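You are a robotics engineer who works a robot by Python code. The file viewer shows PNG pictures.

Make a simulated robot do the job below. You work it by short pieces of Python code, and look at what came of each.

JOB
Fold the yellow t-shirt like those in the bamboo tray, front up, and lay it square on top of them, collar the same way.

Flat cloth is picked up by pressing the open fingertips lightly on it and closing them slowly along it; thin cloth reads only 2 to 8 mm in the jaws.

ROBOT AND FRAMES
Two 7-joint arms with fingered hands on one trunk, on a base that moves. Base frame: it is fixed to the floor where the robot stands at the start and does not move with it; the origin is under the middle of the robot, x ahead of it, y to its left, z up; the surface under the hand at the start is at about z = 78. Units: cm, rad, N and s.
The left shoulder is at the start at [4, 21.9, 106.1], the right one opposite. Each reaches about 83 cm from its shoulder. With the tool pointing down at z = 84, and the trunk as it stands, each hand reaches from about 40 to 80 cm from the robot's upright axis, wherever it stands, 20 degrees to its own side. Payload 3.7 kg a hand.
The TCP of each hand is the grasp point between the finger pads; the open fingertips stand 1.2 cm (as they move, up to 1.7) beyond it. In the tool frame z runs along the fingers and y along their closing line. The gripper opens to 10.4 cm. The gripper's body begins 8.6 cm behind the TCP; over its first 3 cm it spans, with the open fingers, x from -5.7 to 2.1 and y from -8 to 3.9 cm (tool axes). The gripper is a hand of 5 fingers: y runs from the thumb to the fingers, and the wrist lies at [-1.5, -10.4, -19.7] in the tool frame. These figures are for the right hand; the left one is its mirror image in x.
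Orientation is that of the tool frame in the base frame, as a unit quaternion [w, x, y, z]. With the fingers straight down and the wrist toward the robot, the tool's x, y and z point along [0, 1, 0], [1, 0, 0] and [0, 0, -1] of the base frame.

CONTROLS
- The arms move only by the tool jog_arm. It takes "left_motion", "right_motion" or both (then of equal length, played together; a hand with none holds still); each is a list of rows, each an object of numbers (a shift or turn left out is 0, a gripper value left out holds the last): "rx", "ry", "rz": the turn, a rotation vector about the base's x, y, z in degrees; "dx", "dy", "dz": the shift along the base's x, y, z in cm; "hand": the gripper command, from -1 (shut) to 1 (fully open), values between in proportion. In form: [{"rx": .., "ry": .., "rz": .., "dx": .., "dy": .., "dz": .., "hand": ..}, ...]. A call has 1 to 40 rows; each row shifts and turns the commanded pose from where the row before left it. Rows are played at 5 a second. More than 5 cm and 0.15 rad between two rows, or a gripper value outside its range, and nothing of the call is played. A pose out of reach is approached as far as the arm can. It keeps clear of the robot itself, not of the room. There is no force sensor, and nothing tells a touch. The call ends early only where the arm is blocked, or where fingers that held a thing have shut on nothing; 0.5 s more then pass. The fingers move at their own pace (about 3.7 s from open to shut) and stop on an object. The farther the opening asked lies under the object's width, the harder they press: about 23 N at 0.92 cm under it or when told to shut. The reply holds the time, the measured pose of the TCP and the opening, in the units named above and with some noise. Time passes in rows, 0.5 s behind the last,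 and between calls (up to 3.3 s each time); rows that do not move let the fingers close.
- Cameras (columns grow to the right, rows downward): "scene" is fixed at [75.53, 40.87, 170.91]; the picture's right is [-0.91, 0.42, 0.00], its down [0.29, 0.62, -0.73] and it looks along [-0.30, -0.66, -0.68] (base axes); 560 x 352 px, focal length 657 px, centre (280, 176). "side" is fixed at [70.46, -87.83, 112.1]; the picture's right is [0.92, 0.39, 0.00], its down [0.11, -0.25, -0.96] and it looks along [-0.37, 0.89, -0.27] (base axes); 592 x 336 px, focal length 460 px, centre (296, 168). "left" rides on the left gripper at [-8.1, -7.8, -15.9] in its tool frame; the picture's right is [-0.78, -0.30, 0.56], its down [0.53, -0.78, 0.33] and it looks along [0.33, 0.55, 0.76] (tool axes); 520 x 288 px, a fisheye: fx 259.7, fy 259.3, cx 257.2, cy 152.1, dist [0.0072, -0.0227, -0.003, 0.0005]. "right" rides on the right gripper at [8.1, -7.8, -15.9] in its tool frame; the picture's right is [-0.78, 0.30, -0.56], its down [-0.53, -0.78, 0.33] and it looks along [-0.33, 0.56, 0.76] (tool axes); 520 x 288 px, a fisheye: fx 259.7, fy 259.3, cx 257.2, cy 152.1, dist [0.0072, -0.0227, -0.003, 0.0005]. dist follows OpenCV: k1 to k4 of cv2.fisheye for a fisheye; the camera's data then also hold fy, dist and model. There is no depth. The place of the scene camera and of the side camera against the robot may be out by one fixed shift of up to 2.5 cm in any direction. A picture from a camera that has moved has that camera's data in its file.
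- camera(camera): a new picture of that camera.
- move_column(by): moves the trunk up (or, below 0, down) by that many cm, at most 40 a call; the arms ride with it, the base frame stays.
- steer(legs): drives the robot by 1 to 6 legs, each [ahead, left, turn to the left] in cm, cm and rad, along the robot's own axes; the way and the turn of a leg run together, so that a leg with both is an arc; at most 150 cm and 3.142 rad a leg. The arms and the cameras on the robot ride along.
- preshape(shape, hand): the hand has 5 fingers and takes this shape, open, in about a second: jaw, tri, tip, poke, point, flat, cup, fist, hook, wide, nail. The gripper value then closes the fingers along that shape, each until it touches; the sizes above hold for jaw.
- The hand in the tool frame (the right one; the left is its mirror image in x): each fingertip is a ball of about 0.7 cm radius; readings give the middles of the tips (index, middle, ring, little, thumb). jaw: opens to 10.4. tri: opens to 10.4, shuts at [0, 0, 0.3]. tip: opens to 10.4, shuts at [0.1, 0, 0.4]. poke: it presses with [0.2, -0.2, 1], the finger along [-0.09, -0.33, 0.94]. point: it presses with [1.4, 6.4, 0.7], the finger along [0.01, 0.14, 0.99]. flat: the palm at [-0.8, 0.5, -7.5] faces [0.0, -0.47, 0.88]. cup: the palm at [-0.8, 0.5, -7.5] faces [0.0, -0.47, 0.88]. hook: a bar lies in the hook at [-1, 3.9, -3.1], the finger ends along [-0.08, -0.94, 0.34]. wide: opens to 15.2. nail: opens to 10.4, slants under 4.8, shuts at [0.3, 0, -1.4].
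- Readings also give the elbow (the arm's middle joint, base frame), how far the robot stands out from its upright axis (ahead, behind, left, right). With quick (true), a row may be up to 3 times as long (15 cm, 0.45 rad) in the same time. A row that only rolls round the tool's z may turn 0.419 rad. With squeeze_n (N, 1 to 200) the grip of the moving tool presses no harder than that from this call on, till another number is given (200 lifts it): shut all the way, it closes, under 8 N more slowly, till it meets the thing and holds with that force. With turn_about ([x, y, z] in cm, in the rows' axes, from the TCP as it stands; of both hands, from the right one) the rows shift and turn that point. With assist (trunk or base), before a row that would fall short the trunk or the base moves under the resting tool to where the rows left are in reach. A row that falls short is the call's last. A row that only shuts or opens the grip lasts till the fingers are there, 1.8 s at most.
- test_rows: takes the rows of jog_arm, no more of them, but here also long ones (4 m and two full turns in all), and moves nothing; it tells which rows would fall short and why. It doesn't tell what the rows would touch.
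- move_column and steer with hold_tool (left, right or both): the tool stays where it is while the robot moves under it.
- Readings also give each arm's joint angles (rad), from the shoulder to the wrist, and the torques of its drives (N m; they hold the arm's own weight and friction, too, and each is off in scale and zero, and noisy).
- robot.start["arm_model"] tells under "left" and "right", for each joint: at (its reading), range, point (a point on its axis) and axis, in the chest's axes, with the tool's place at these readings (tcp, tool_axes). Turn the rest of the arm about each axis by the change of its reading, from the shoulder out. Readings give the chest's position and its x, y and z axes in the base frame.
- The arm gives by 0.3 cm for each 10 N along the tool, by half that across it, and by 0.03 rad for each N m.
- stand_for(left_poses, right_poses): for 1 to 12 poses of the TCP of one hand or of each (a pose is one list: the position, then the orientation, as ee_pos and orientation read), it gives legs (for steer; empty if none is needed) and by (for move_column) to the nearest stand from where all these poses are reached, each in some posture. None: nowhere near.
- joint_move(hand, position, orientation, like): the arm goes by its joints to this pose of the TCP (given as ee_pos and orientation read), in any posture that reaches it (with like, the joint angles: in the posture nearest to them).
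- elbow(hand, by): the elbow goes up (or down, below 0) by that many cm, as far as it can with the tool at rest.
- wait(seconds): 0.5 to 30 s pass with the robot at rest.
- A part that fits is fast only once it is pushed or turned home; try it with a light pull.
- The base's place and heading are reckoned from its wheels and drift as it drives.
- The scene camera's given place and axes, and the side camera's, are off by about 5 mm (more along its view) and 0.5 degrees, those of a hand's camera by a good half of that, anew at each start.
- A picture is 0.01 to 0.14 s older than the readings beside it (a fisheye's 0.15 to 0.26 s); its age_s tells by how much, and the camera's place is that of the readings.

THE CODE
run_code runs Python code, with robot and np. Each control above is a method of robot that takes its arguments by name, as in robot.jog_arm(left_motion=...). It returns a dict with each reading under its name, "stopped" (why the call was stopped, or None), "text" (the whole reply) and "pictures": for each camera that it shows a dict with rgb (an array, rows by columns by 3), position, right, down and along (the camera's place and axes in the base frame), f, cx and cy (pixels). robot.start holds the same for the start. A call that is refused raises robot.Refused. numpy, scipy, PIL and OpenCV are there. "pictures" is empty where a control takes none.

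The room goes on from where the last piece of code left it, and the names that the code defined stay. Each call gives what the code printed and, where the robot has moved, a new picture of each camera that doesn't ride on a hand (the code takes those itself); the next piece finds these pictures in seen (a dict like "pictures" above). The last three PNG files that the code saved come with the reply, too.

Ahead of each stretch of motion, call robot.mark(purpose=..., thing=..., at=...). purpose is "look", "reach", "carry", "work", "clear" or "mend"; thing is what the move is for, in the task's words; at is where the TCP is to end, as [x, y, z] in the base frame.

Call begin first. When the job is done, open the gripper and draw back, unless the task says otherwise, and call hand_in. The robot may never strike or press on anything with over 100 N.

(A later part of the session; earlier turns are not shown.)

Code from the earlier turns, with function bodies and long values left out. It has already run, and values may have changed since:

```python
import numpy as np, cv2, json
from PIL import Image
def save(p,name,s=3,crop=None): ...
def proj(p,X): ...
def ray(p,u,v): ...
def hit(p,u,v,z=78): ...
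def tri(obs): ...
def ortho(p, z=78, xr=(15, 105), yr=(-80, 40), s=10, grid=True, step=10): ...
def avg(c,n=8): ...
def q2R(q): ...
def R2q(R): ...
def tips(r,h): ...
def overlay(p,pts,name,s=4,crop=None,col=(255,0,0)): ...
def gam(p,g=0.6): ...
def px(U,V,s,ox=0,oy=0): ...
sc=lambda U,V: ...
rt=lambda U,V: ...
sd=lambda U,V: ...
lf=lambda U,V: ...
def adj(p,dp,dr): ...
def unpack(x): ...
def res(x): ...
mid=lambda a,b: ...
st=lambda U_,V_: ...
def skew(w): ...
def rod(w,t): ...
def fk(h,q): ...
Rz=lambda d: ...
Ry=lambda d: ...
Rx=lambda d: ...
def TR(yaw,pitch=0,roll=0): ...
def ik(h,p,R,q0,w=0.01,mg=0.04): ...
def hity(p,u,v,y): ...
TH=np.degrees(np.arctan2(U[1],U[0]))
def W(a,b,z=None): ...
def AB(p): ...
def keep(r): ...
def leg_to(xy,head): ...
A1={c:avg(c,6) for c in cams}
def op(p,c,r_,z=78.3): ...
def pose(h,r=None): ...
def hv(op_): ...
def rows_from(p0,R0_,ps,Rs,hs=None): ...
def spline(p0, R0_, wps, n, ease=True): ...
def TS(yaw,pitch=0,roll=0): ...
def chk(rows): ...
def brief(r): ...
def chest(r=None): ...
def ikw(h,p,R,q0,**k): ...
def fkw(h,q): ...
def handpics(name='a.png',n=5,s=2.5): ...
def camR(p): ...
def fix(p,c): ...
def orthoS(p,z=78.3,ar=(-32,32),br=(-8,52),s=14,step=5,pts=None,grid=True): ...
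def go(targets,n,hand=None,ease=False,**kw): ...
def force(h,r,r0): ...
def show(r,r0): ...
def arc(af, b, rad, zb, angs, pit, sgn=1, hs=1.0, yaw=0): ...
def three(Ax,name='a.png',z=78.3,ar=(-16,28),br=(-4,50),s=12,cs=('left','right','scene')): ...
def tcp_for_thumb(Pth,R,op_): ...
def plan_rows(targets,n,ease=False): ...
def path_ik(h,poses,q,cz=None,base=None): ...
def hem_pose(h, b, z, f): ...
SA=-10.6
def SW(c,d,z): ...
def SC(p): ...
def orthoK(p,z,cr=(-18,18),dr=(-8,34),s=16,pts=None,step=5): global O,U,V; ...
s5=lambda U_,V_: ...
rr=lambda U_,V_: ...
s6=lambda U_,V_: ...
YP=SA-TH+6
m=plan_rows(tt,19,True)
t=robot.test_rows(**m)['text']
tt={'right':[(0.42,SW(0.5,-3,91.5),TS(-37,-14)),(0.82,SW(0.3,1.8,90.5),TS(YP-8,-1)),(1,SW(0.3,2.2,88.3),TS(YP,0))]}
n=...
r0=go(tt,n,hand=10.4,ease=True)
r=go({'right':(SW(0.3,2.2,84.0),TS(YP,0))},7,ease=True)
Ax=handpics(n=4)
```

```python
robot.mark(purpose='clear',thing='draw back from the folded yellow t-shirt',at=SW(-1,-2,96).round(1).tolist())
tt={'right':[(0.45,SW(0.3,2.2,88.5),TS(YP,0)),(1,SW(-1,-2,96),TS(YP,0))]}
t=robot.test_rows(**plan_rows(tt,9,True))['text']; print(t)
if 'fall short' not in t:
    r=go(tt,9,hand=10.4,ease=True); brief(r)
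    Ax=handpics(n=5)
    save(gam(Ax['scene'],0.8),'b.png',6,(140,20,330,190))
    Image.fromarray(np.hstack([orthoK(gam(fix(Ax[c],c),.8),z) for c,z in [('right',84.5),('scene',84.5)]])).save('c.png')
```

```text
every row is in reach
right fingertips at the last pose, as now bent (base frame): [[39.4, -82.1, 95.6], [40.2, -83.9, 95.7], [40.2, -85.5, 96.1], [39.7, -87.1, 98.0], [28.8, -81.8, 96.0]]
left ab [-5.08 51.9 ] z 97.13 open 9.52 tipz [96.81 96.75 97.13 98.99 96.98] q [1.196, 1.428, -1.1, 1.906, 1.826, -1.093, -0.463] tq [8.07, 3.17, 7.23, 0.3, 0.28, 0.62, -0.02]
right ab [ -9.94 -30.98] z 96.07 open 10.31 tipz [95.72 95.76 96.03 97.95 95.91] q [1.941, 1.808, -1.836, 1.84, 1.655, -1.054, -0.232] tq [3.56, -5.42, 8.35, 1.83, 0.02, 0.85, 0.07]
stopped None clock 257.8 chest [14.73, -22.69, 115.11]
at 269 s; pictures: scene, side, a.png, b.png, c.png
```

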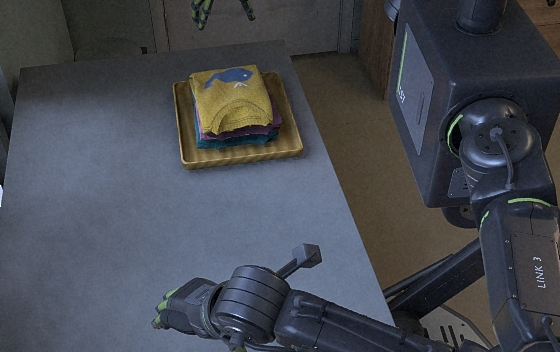

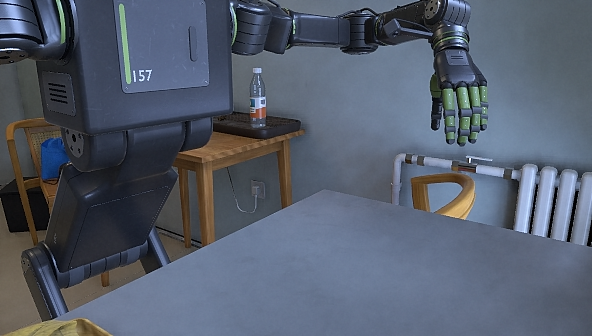

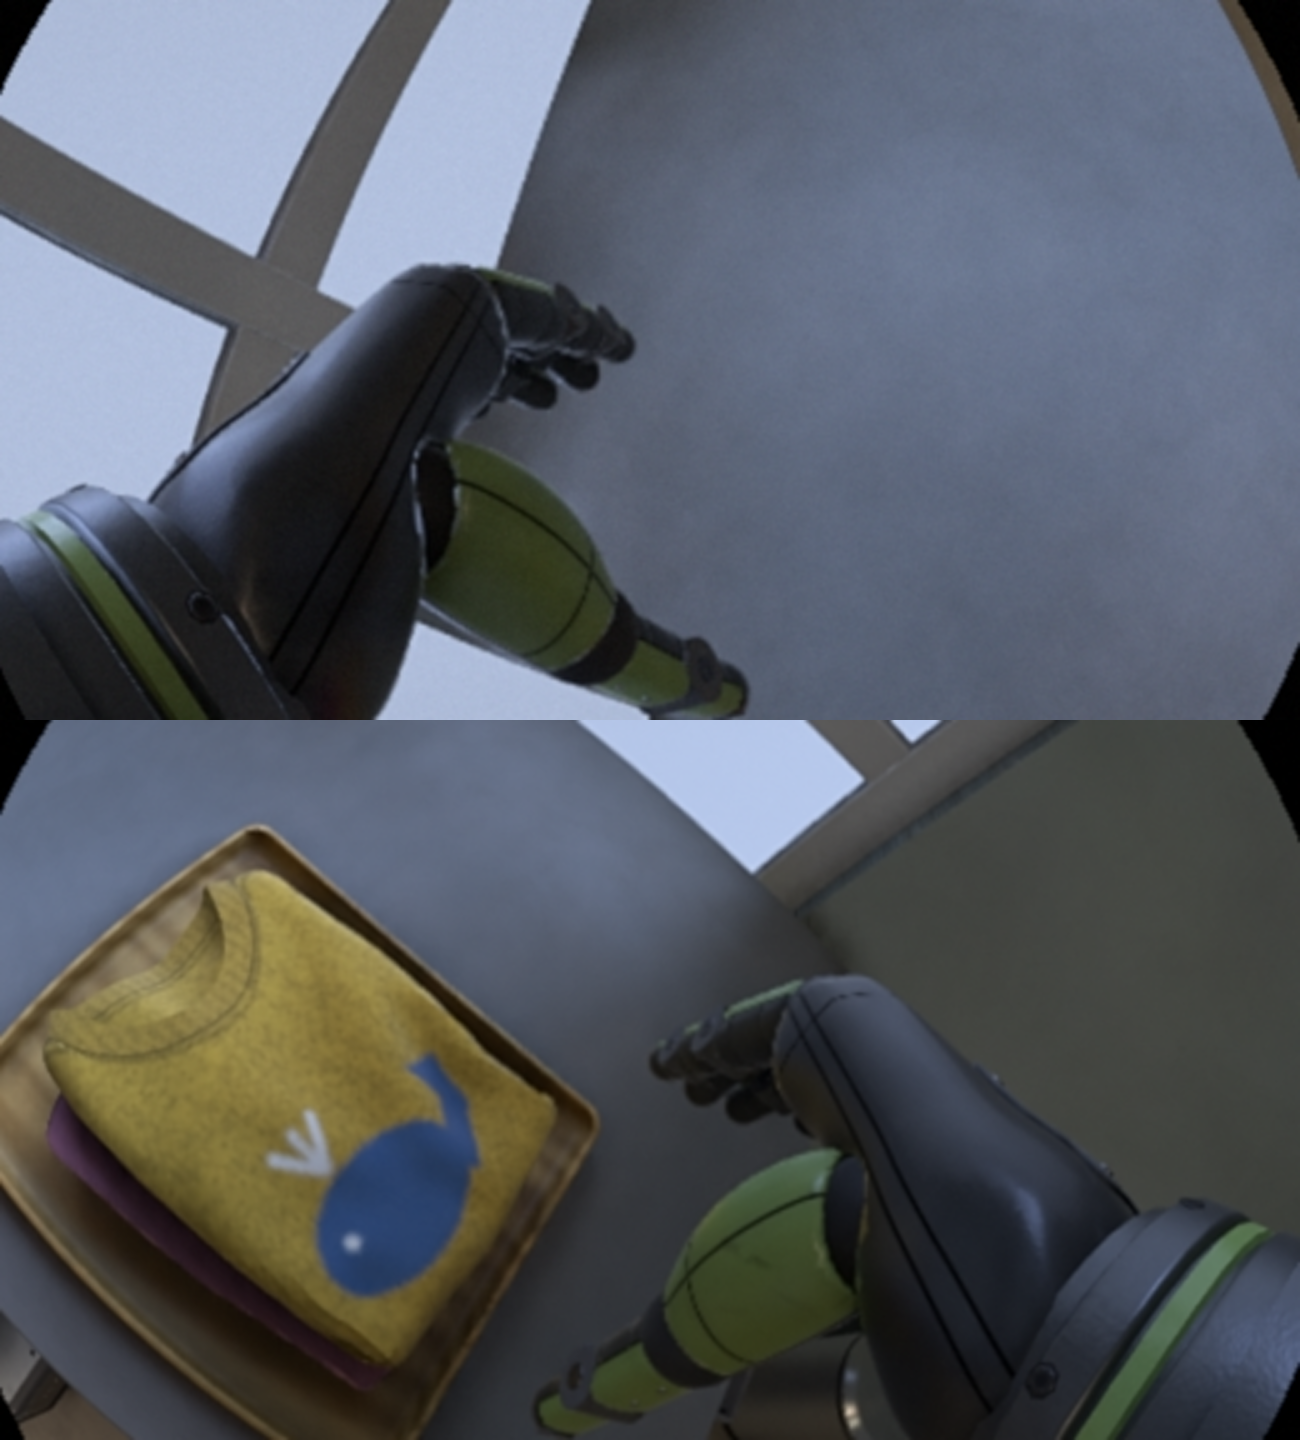

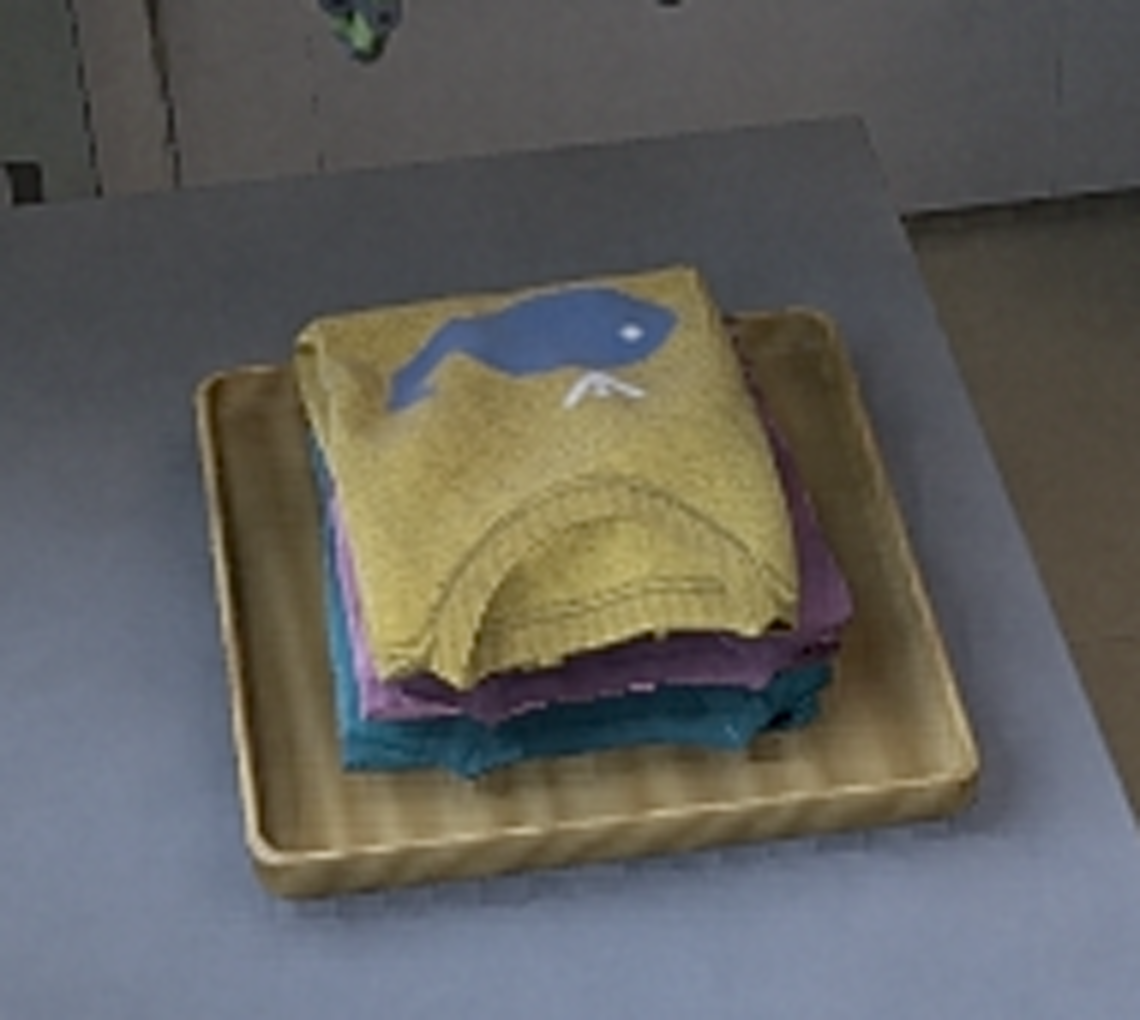

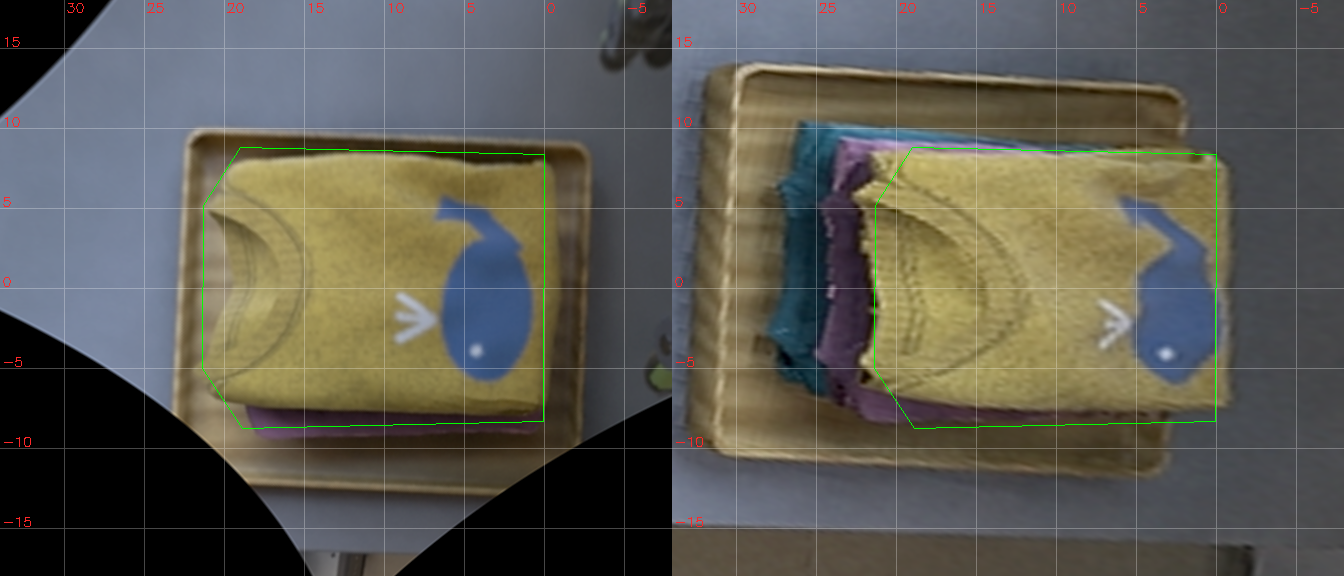

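```python
Sx,Dx,Rx_=fix(Ax['scene'],'scene'),fix(Ax['side'],'side'),fix(Ax['right'],'right')
F={}
for n,o in dict(cornerFar=[s6(308,328),rr(555,1105)],cornerNear=[s6(692,270),rr(385,1365)],eye=[s6(630,332),rr(352,1242)],spoutBase=[s6(598,373),rr(328,1170)],tail=[s6(388,410),rr(432,1053)],colF=[s6(463,690),rr(205,885)],colN=[s6(752,637),rr(48,1015)],neck=[s6(600,477),rr(205,1042)],shF=[s6(380,672),rr(262,872)],pinkShN=[s6(850,605),rr(48,1130)]).items():
    X,e=tri(o); F[n]=X; print(n,SC(X).round(1),X[2].round(1),e)
ax_=SC((F['colF']+F['colN'])/2)-SC((F['cornerFar']+F['cornerNear'])/2); print('length',np.linalg.norm(ax_).round(1),'turn',np.degrees(np.arctan2(ax_[0],ax_[1])).round(1))
d=np.abs(Ax['scene']['rgb'].astype(int)-A1['scene']['rgb'].astype(int)).max(2)
Image.fromarray(np.hstack([cv2.resize(p['rgb'][50:185,160:320],None,fx=4,fy=4,interpolation=cv2.INTER_CUBIC) for p in [A1['scene'],Ax['scene']]])).save('a.png')
```

```text
cornerFar [ 7.9 -0.2] 84.4 [array([0.2, 0.1]), array([ 0.3, -0.2])]
cornerNear [-7.3  0.5] 85.1 [array([1.1, 0.1]), array([ 1.8, -1.7])]
eye [-3.9  4.3] 85.3 [array([0.5, 0.1]), array([ 0.9, -0.7])]
spoutBase [-2.2  6.8] 85.5 [array([0.3, 0.1]), array([ 0.5, -0.3])]
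tail [5.7 6.3] 84.7 [array([0.4, 0.2]), array([ 0.7, -0.4])]
colF [ 5.6 21.6] 83.5 [array([0.7, 0.2]), array([ 1. , -0.5])]
colN [-4.9 22. ] 84.2 [array([ 1.8, -0. ]), array([ 2.5, -1.9])]
neck [-1.1 14.3] 86.1 [array([1.8, 0.4]), array([ 3.1, -2.1])]
shF [ 8.3 20. ] 83.5 [array([0.3, 0.1]), array([ 0.5, -0.3])]
pinkShN [-8.8 18.9] 82.5 [array([ 0., -0.]), array([ 0., -0.])]
length 21.7 turn 0.1
at 269 s; pictures: a.png
```

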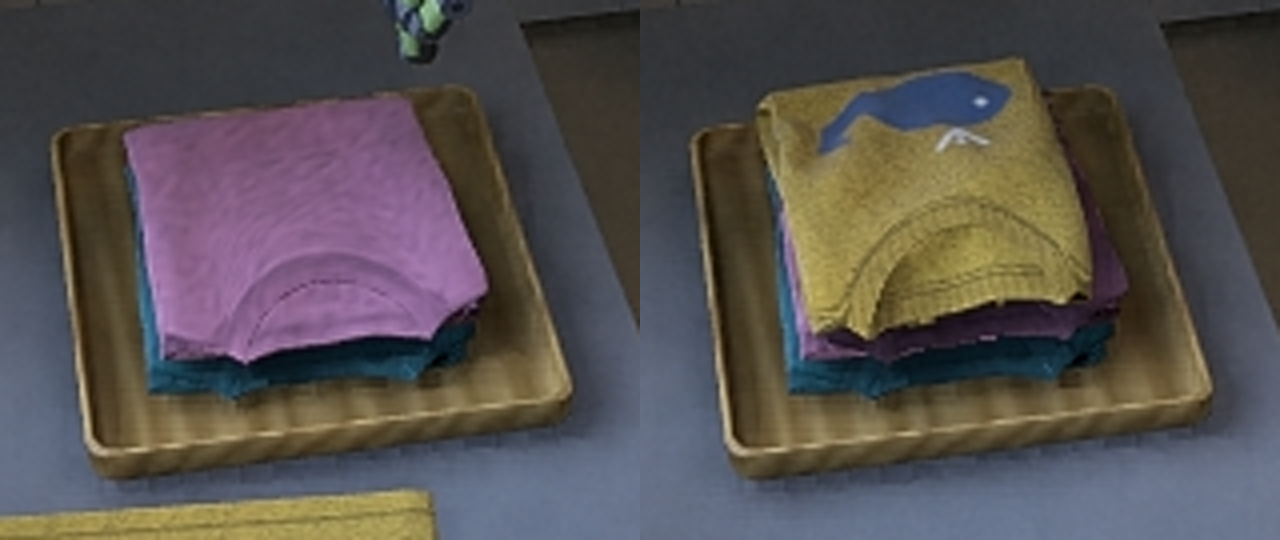

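```python
robot.mark(purpose='clear',thing='draw back from the folded yellow t-shirt',at=SW(-7,-7,103).round(1).tolist())
tt={'right':[(1,SW(-7,-7,103),TS(YP,0))]}
t=robot.test_rows(**plan_rows(tt,6,True))['text']; print(t)
if 'fall short' not in t:
    r=go(tt,6,ease=True); brief(r)
save(gam(avg('scene',5),0.8),'b.png',6,(140,20,330,190))
```

```text
every row is in reach
right fingertips at the last pose, as now bent (base frame): [[33.4, -86.0, 102.8], [33.4, -87.7, 102.8], [33.4, -89.3, 103.1], [32.9, -90.9, 105.0], [21.6, -85.7, 102.9]]
left ab [-5.09 51.87] z 97.15 open 9.52 tipz [96.83 96.77 97.15 99.01 97.  ] q [1.196, 1.428, -1.1, 1.906, 1.826, -1.093, -0.463] tq [8.27, 3.97, 7.48, 0.27, 0.34, 0.73, -0.05]
right ab [-15.16 -36.8 ] z 103.08 open 10.31 tipz [102.74 102.77 103.05 104.96 102.91] q [1.99, 1.888, -1.593, 1.705, 1.761, -1.372, -0.419] tq [2.11, -5.99, 7.99, 2.1, 0.13, 0.71, 0.08]
stopped None clock 271.5 chest [14.69, -22.69, 115.13]
at 275 s; pictures: scene, side, b.png
```

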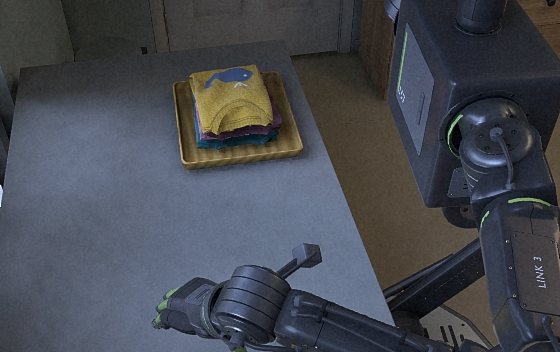

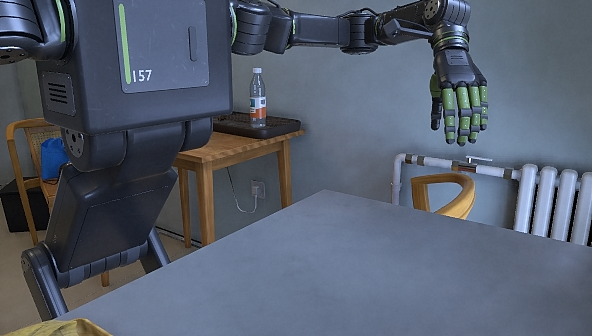

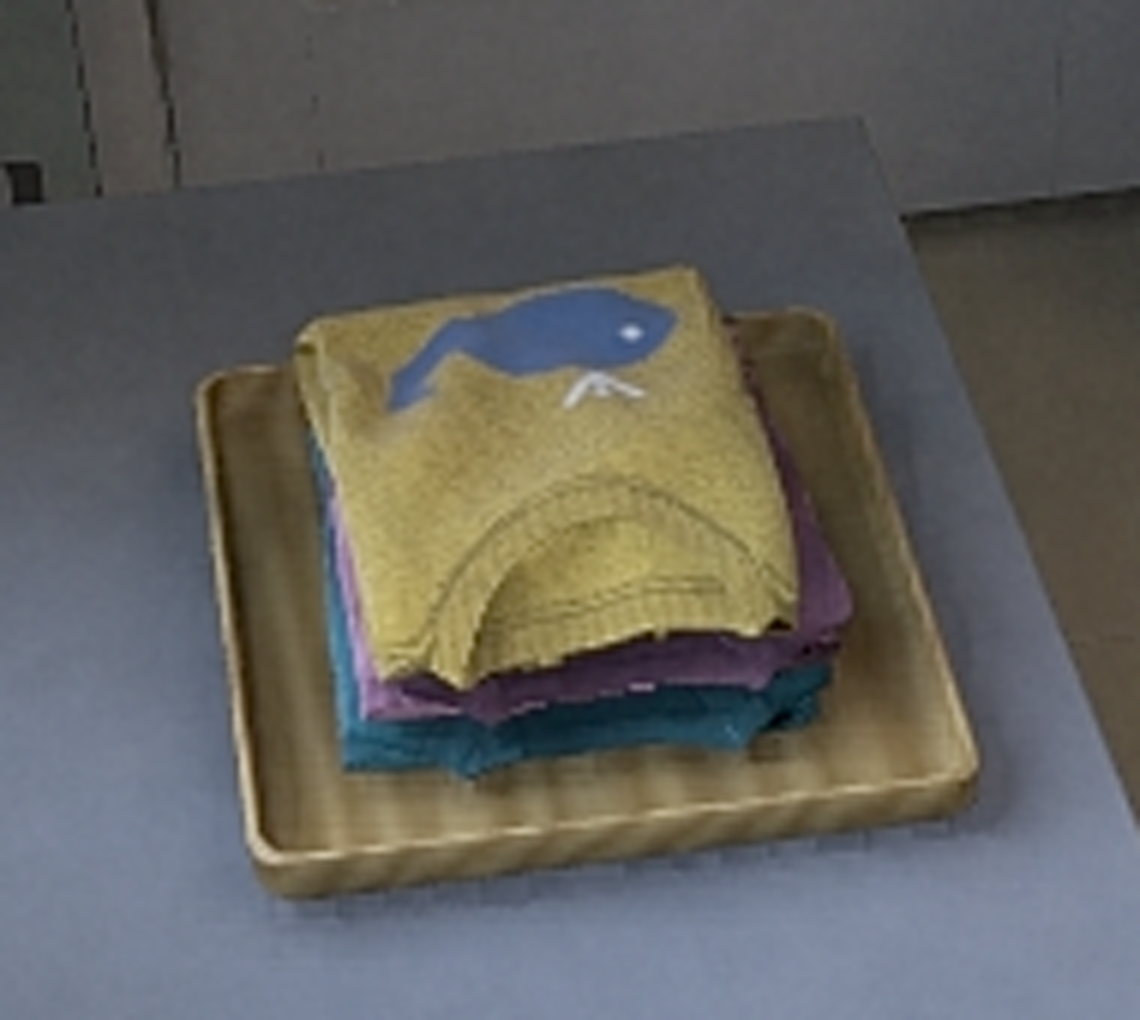

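Request:
hand_in()

```text
Handed in.
```

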